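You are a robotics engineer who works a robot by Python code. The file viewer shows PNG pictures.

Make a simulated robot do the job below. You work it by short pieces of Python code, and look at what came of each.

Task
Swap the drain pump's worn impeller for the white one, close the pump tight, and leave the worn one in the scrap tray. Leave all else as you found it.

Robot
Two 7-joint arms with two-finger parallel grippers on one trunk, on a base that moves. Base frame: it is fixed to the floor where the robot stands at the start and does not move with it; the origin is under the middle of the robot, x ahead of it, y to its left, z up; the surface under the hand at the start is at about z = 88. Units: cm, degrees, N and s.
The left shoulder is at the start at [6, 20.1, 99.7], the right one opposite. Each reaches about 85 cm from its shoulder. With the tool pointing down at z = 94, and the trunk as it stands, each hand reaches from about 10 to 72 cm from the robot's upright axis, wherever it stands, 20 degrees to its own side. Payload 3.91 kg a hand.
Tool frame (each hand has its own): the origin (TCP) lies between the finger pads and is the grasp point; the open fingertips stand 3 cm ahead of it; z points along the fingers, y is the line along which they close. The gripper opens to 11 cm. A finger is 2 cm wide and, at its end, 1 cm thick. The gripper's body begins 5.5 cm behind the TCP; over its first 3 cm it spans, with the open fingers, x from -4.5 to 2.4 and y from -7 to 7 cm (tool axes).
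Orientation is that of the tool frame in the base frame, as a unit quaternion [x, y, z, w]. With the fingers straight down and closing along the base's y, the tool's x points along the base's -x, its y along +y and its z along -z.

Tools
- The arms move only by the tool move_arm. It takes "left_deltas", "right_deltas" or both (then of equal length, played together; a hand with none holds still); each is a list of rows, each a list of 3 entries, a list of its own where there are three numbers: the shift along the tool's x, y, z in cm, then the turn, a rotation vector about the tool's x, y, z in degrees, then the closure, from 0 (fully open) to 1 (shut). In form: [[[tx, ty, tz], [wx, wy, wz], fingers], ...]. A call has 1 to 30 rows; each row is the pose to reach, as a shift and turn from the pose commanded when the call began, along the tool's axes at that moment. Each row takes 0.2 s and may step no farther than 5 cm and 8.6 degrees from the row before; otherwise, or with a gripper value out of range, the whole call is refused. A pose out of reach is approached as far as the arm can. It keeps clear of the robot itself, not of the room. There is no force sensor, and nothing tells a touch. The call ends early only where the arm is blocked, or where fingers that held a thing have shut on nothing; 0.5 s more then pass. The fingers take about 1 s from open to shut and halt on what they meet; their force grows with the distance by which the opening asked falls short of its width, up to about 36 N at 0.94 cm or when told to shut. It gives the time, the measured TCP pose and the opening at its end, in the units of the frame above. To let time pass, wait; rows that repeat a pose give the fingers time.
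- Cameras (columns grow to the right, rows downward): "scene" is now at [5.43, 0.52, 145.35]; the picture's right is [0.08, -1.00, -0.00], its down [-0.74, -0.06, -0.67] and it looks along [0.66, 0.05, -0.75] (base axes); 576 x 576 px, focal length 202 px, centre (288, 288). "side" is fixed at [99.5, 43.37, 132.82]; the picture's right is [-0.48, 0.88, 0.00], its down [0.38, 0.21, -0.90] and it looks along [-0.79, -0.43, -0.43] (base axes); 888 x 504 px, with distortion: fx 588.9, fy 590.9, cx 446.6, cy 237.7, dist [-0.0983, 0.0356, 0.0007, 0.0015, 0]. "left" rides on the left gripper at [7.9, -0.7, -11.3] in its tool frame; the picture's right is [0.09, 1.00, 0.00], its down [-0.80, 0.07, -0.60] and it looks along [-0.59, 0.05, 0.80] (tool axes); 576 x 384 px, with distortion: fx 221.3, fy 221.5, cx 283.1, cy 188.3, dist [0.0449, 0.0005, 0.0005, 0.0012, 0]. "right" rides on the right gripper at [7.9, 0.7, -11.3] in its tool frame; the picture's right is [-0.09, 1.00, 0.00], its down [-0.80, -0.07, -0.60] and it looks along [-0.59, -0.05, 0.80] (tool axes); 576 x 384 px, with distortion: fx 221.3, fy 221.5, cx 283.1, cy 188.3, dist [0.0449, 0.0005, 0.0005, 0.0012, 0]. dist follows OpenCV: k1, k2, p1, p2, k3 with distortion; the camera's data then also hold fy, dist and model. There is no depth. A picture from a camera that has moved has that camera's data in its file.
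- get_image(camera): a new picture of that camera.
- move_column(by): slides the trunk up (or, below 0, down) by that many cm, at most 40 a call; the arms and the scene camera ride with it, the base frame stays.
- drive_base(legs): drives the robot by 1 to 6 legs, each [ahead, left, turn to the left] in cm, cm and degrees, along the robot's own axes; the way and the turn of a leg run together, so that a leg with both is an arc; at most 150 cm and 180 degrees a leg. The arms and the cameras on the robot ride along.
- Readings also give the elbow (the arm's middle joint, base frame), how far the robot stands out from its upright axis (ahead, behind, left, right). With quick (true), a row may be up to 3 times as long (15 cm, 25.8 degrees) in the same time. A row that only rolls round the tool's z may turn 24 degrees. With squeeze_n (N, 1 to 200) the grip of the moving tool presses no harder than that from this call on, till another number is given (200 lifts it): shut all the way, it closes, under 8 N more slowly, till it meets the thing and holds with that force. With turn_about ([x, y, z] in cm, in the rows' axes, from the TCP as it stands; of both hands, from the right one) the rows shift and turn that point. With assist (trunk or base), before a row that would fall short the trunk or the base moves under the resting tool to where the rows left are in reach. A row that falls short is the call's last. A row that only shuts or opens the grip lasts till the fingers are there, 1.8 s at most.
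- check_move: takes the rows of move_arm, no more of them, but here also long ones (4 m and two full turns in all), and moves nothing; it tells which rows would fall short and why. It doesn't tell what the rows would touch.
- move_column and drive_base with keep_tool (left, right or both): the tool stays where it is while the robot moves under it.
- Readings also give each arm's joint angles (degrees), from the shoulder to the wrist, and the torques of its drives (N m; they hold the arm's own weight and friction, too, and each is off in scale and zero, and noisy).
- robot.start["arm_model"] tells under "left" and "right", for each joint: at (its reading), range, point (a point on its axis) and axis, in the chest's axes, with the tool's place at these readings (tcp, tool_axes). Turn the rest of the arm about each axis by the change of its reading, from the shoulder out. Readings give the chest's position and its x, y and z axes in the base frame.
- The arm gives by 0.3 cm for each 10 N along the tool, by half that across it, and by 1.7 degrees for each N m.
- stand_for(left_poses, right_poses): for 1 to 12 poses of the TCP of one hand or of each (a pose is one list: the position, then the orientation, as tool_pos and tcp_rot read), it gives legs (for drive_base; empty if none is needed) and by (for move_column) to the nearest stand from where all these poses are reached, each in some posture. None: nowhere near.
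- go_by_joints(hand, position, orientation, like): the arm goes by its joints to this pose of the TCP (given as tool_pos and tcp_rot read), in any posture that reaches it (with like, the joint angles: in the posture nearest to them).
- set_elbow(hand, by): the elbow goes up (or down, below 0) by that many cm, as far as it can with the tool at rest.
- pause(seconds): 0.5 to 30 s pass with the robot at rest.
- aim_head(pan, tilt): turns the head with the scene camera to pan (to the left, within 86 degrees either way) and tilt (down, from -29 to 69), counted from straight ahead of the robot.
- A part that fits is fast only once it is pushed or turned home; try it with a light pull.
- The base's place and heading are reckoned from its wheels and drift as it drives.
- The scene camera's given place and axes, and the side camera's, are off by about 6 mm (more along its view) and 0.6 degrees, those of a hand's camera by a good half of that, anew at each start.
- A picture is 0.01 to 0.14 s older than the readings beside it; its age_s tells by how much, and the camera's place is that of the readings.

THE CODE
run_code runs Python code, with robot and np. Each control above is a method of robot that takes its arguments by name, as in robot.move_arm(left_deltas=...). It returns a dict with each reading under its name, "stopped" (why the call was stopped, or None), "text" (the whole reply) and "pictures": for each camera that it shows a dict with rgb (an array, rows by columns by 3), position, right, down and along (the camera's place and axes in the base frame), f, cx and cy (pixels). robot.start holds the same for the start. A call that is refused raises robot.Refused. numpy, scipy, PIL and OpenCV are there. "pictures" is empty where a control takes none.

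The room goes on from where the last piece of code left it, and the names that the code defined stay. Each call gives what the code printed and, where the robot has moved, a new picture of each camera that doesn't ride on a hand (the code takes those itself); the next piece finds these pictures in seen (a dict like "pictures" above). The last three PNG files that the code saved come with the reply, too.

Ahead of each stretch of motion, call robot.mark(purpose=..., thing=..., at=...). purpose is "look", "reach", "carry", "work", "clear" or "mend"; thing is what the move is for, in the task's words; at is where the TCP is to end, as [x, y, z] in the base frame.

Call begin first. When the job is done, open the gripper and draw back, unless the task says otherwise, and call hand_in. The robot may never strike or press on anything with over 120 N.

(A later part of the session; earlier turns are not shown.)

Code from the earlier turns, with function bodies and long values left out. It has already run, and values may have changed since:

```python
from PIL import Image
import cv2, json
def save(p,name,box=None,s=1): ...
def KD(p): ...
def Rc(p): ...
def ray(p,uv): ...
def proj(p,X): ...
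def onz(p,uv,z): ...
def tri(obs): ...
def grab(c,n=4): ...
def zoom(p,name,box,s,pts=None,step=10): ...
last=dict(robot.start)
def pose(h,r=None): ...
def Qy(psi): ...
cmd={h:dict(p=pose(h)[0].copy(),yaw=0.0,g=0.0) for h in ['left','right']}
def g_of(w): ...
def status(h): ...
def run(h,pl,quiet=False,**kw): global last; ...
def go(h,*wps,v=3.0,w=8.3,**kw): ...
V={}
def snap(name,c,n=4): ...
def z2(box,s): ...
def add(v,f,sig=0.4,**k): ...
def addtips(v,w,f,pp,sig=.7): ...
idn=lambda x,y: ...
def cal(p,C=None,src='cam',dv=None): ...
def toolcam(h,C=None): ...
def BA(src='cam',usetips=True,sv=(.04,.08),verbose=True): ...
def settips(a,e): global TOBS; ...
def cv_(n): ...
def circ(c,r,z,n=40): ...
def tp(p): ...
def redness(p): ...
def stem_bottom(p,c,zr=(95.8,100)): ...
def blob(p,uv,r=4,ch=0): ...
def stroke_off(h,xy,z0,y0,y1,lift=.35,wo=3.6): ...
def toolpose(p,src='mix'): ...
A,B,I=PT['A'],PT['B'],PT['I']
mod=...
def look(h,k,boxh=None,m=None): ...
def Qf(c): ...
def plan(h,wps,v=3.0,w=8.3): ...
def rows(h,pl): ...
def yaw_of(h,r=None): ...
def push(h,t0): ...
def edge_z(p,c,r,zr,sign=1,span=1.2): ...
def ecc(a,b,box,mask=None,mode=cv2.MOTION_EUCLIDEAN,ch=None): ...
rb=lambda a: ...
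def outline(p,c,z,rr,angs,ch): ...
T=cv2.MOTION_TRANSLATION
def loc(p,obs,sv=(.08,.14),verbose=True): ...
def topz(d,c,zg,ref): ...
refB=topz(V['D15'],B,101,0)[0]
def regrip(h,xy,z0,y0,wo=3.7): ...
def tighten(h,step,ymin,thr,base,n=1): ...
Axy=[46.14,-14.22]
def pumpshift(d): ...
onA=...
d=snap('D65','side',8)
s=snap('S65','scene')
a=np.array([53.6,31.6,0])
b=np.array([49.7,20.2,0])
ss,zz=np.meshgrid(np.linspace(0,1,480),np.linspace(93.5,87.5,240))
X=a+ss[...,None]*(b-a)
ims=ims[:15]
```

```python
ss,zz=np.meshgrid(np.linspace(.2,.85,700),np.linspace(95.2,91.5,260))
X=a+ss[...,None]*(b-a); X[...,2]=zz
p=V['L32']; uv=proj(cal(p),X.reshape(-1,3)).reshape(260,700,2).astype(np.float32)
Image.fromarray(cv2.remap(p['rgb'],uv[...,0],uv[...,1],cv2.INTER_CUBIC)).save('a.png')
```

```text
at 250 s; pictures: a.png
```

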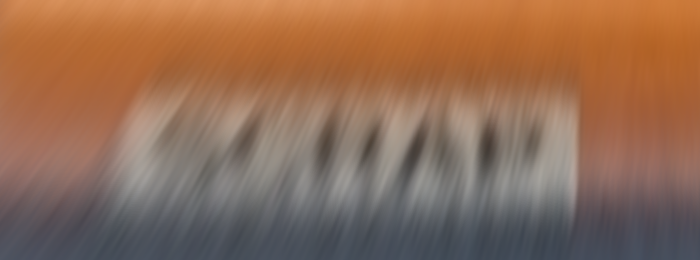

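Request:
hand_in()

```text
Handed in.
```

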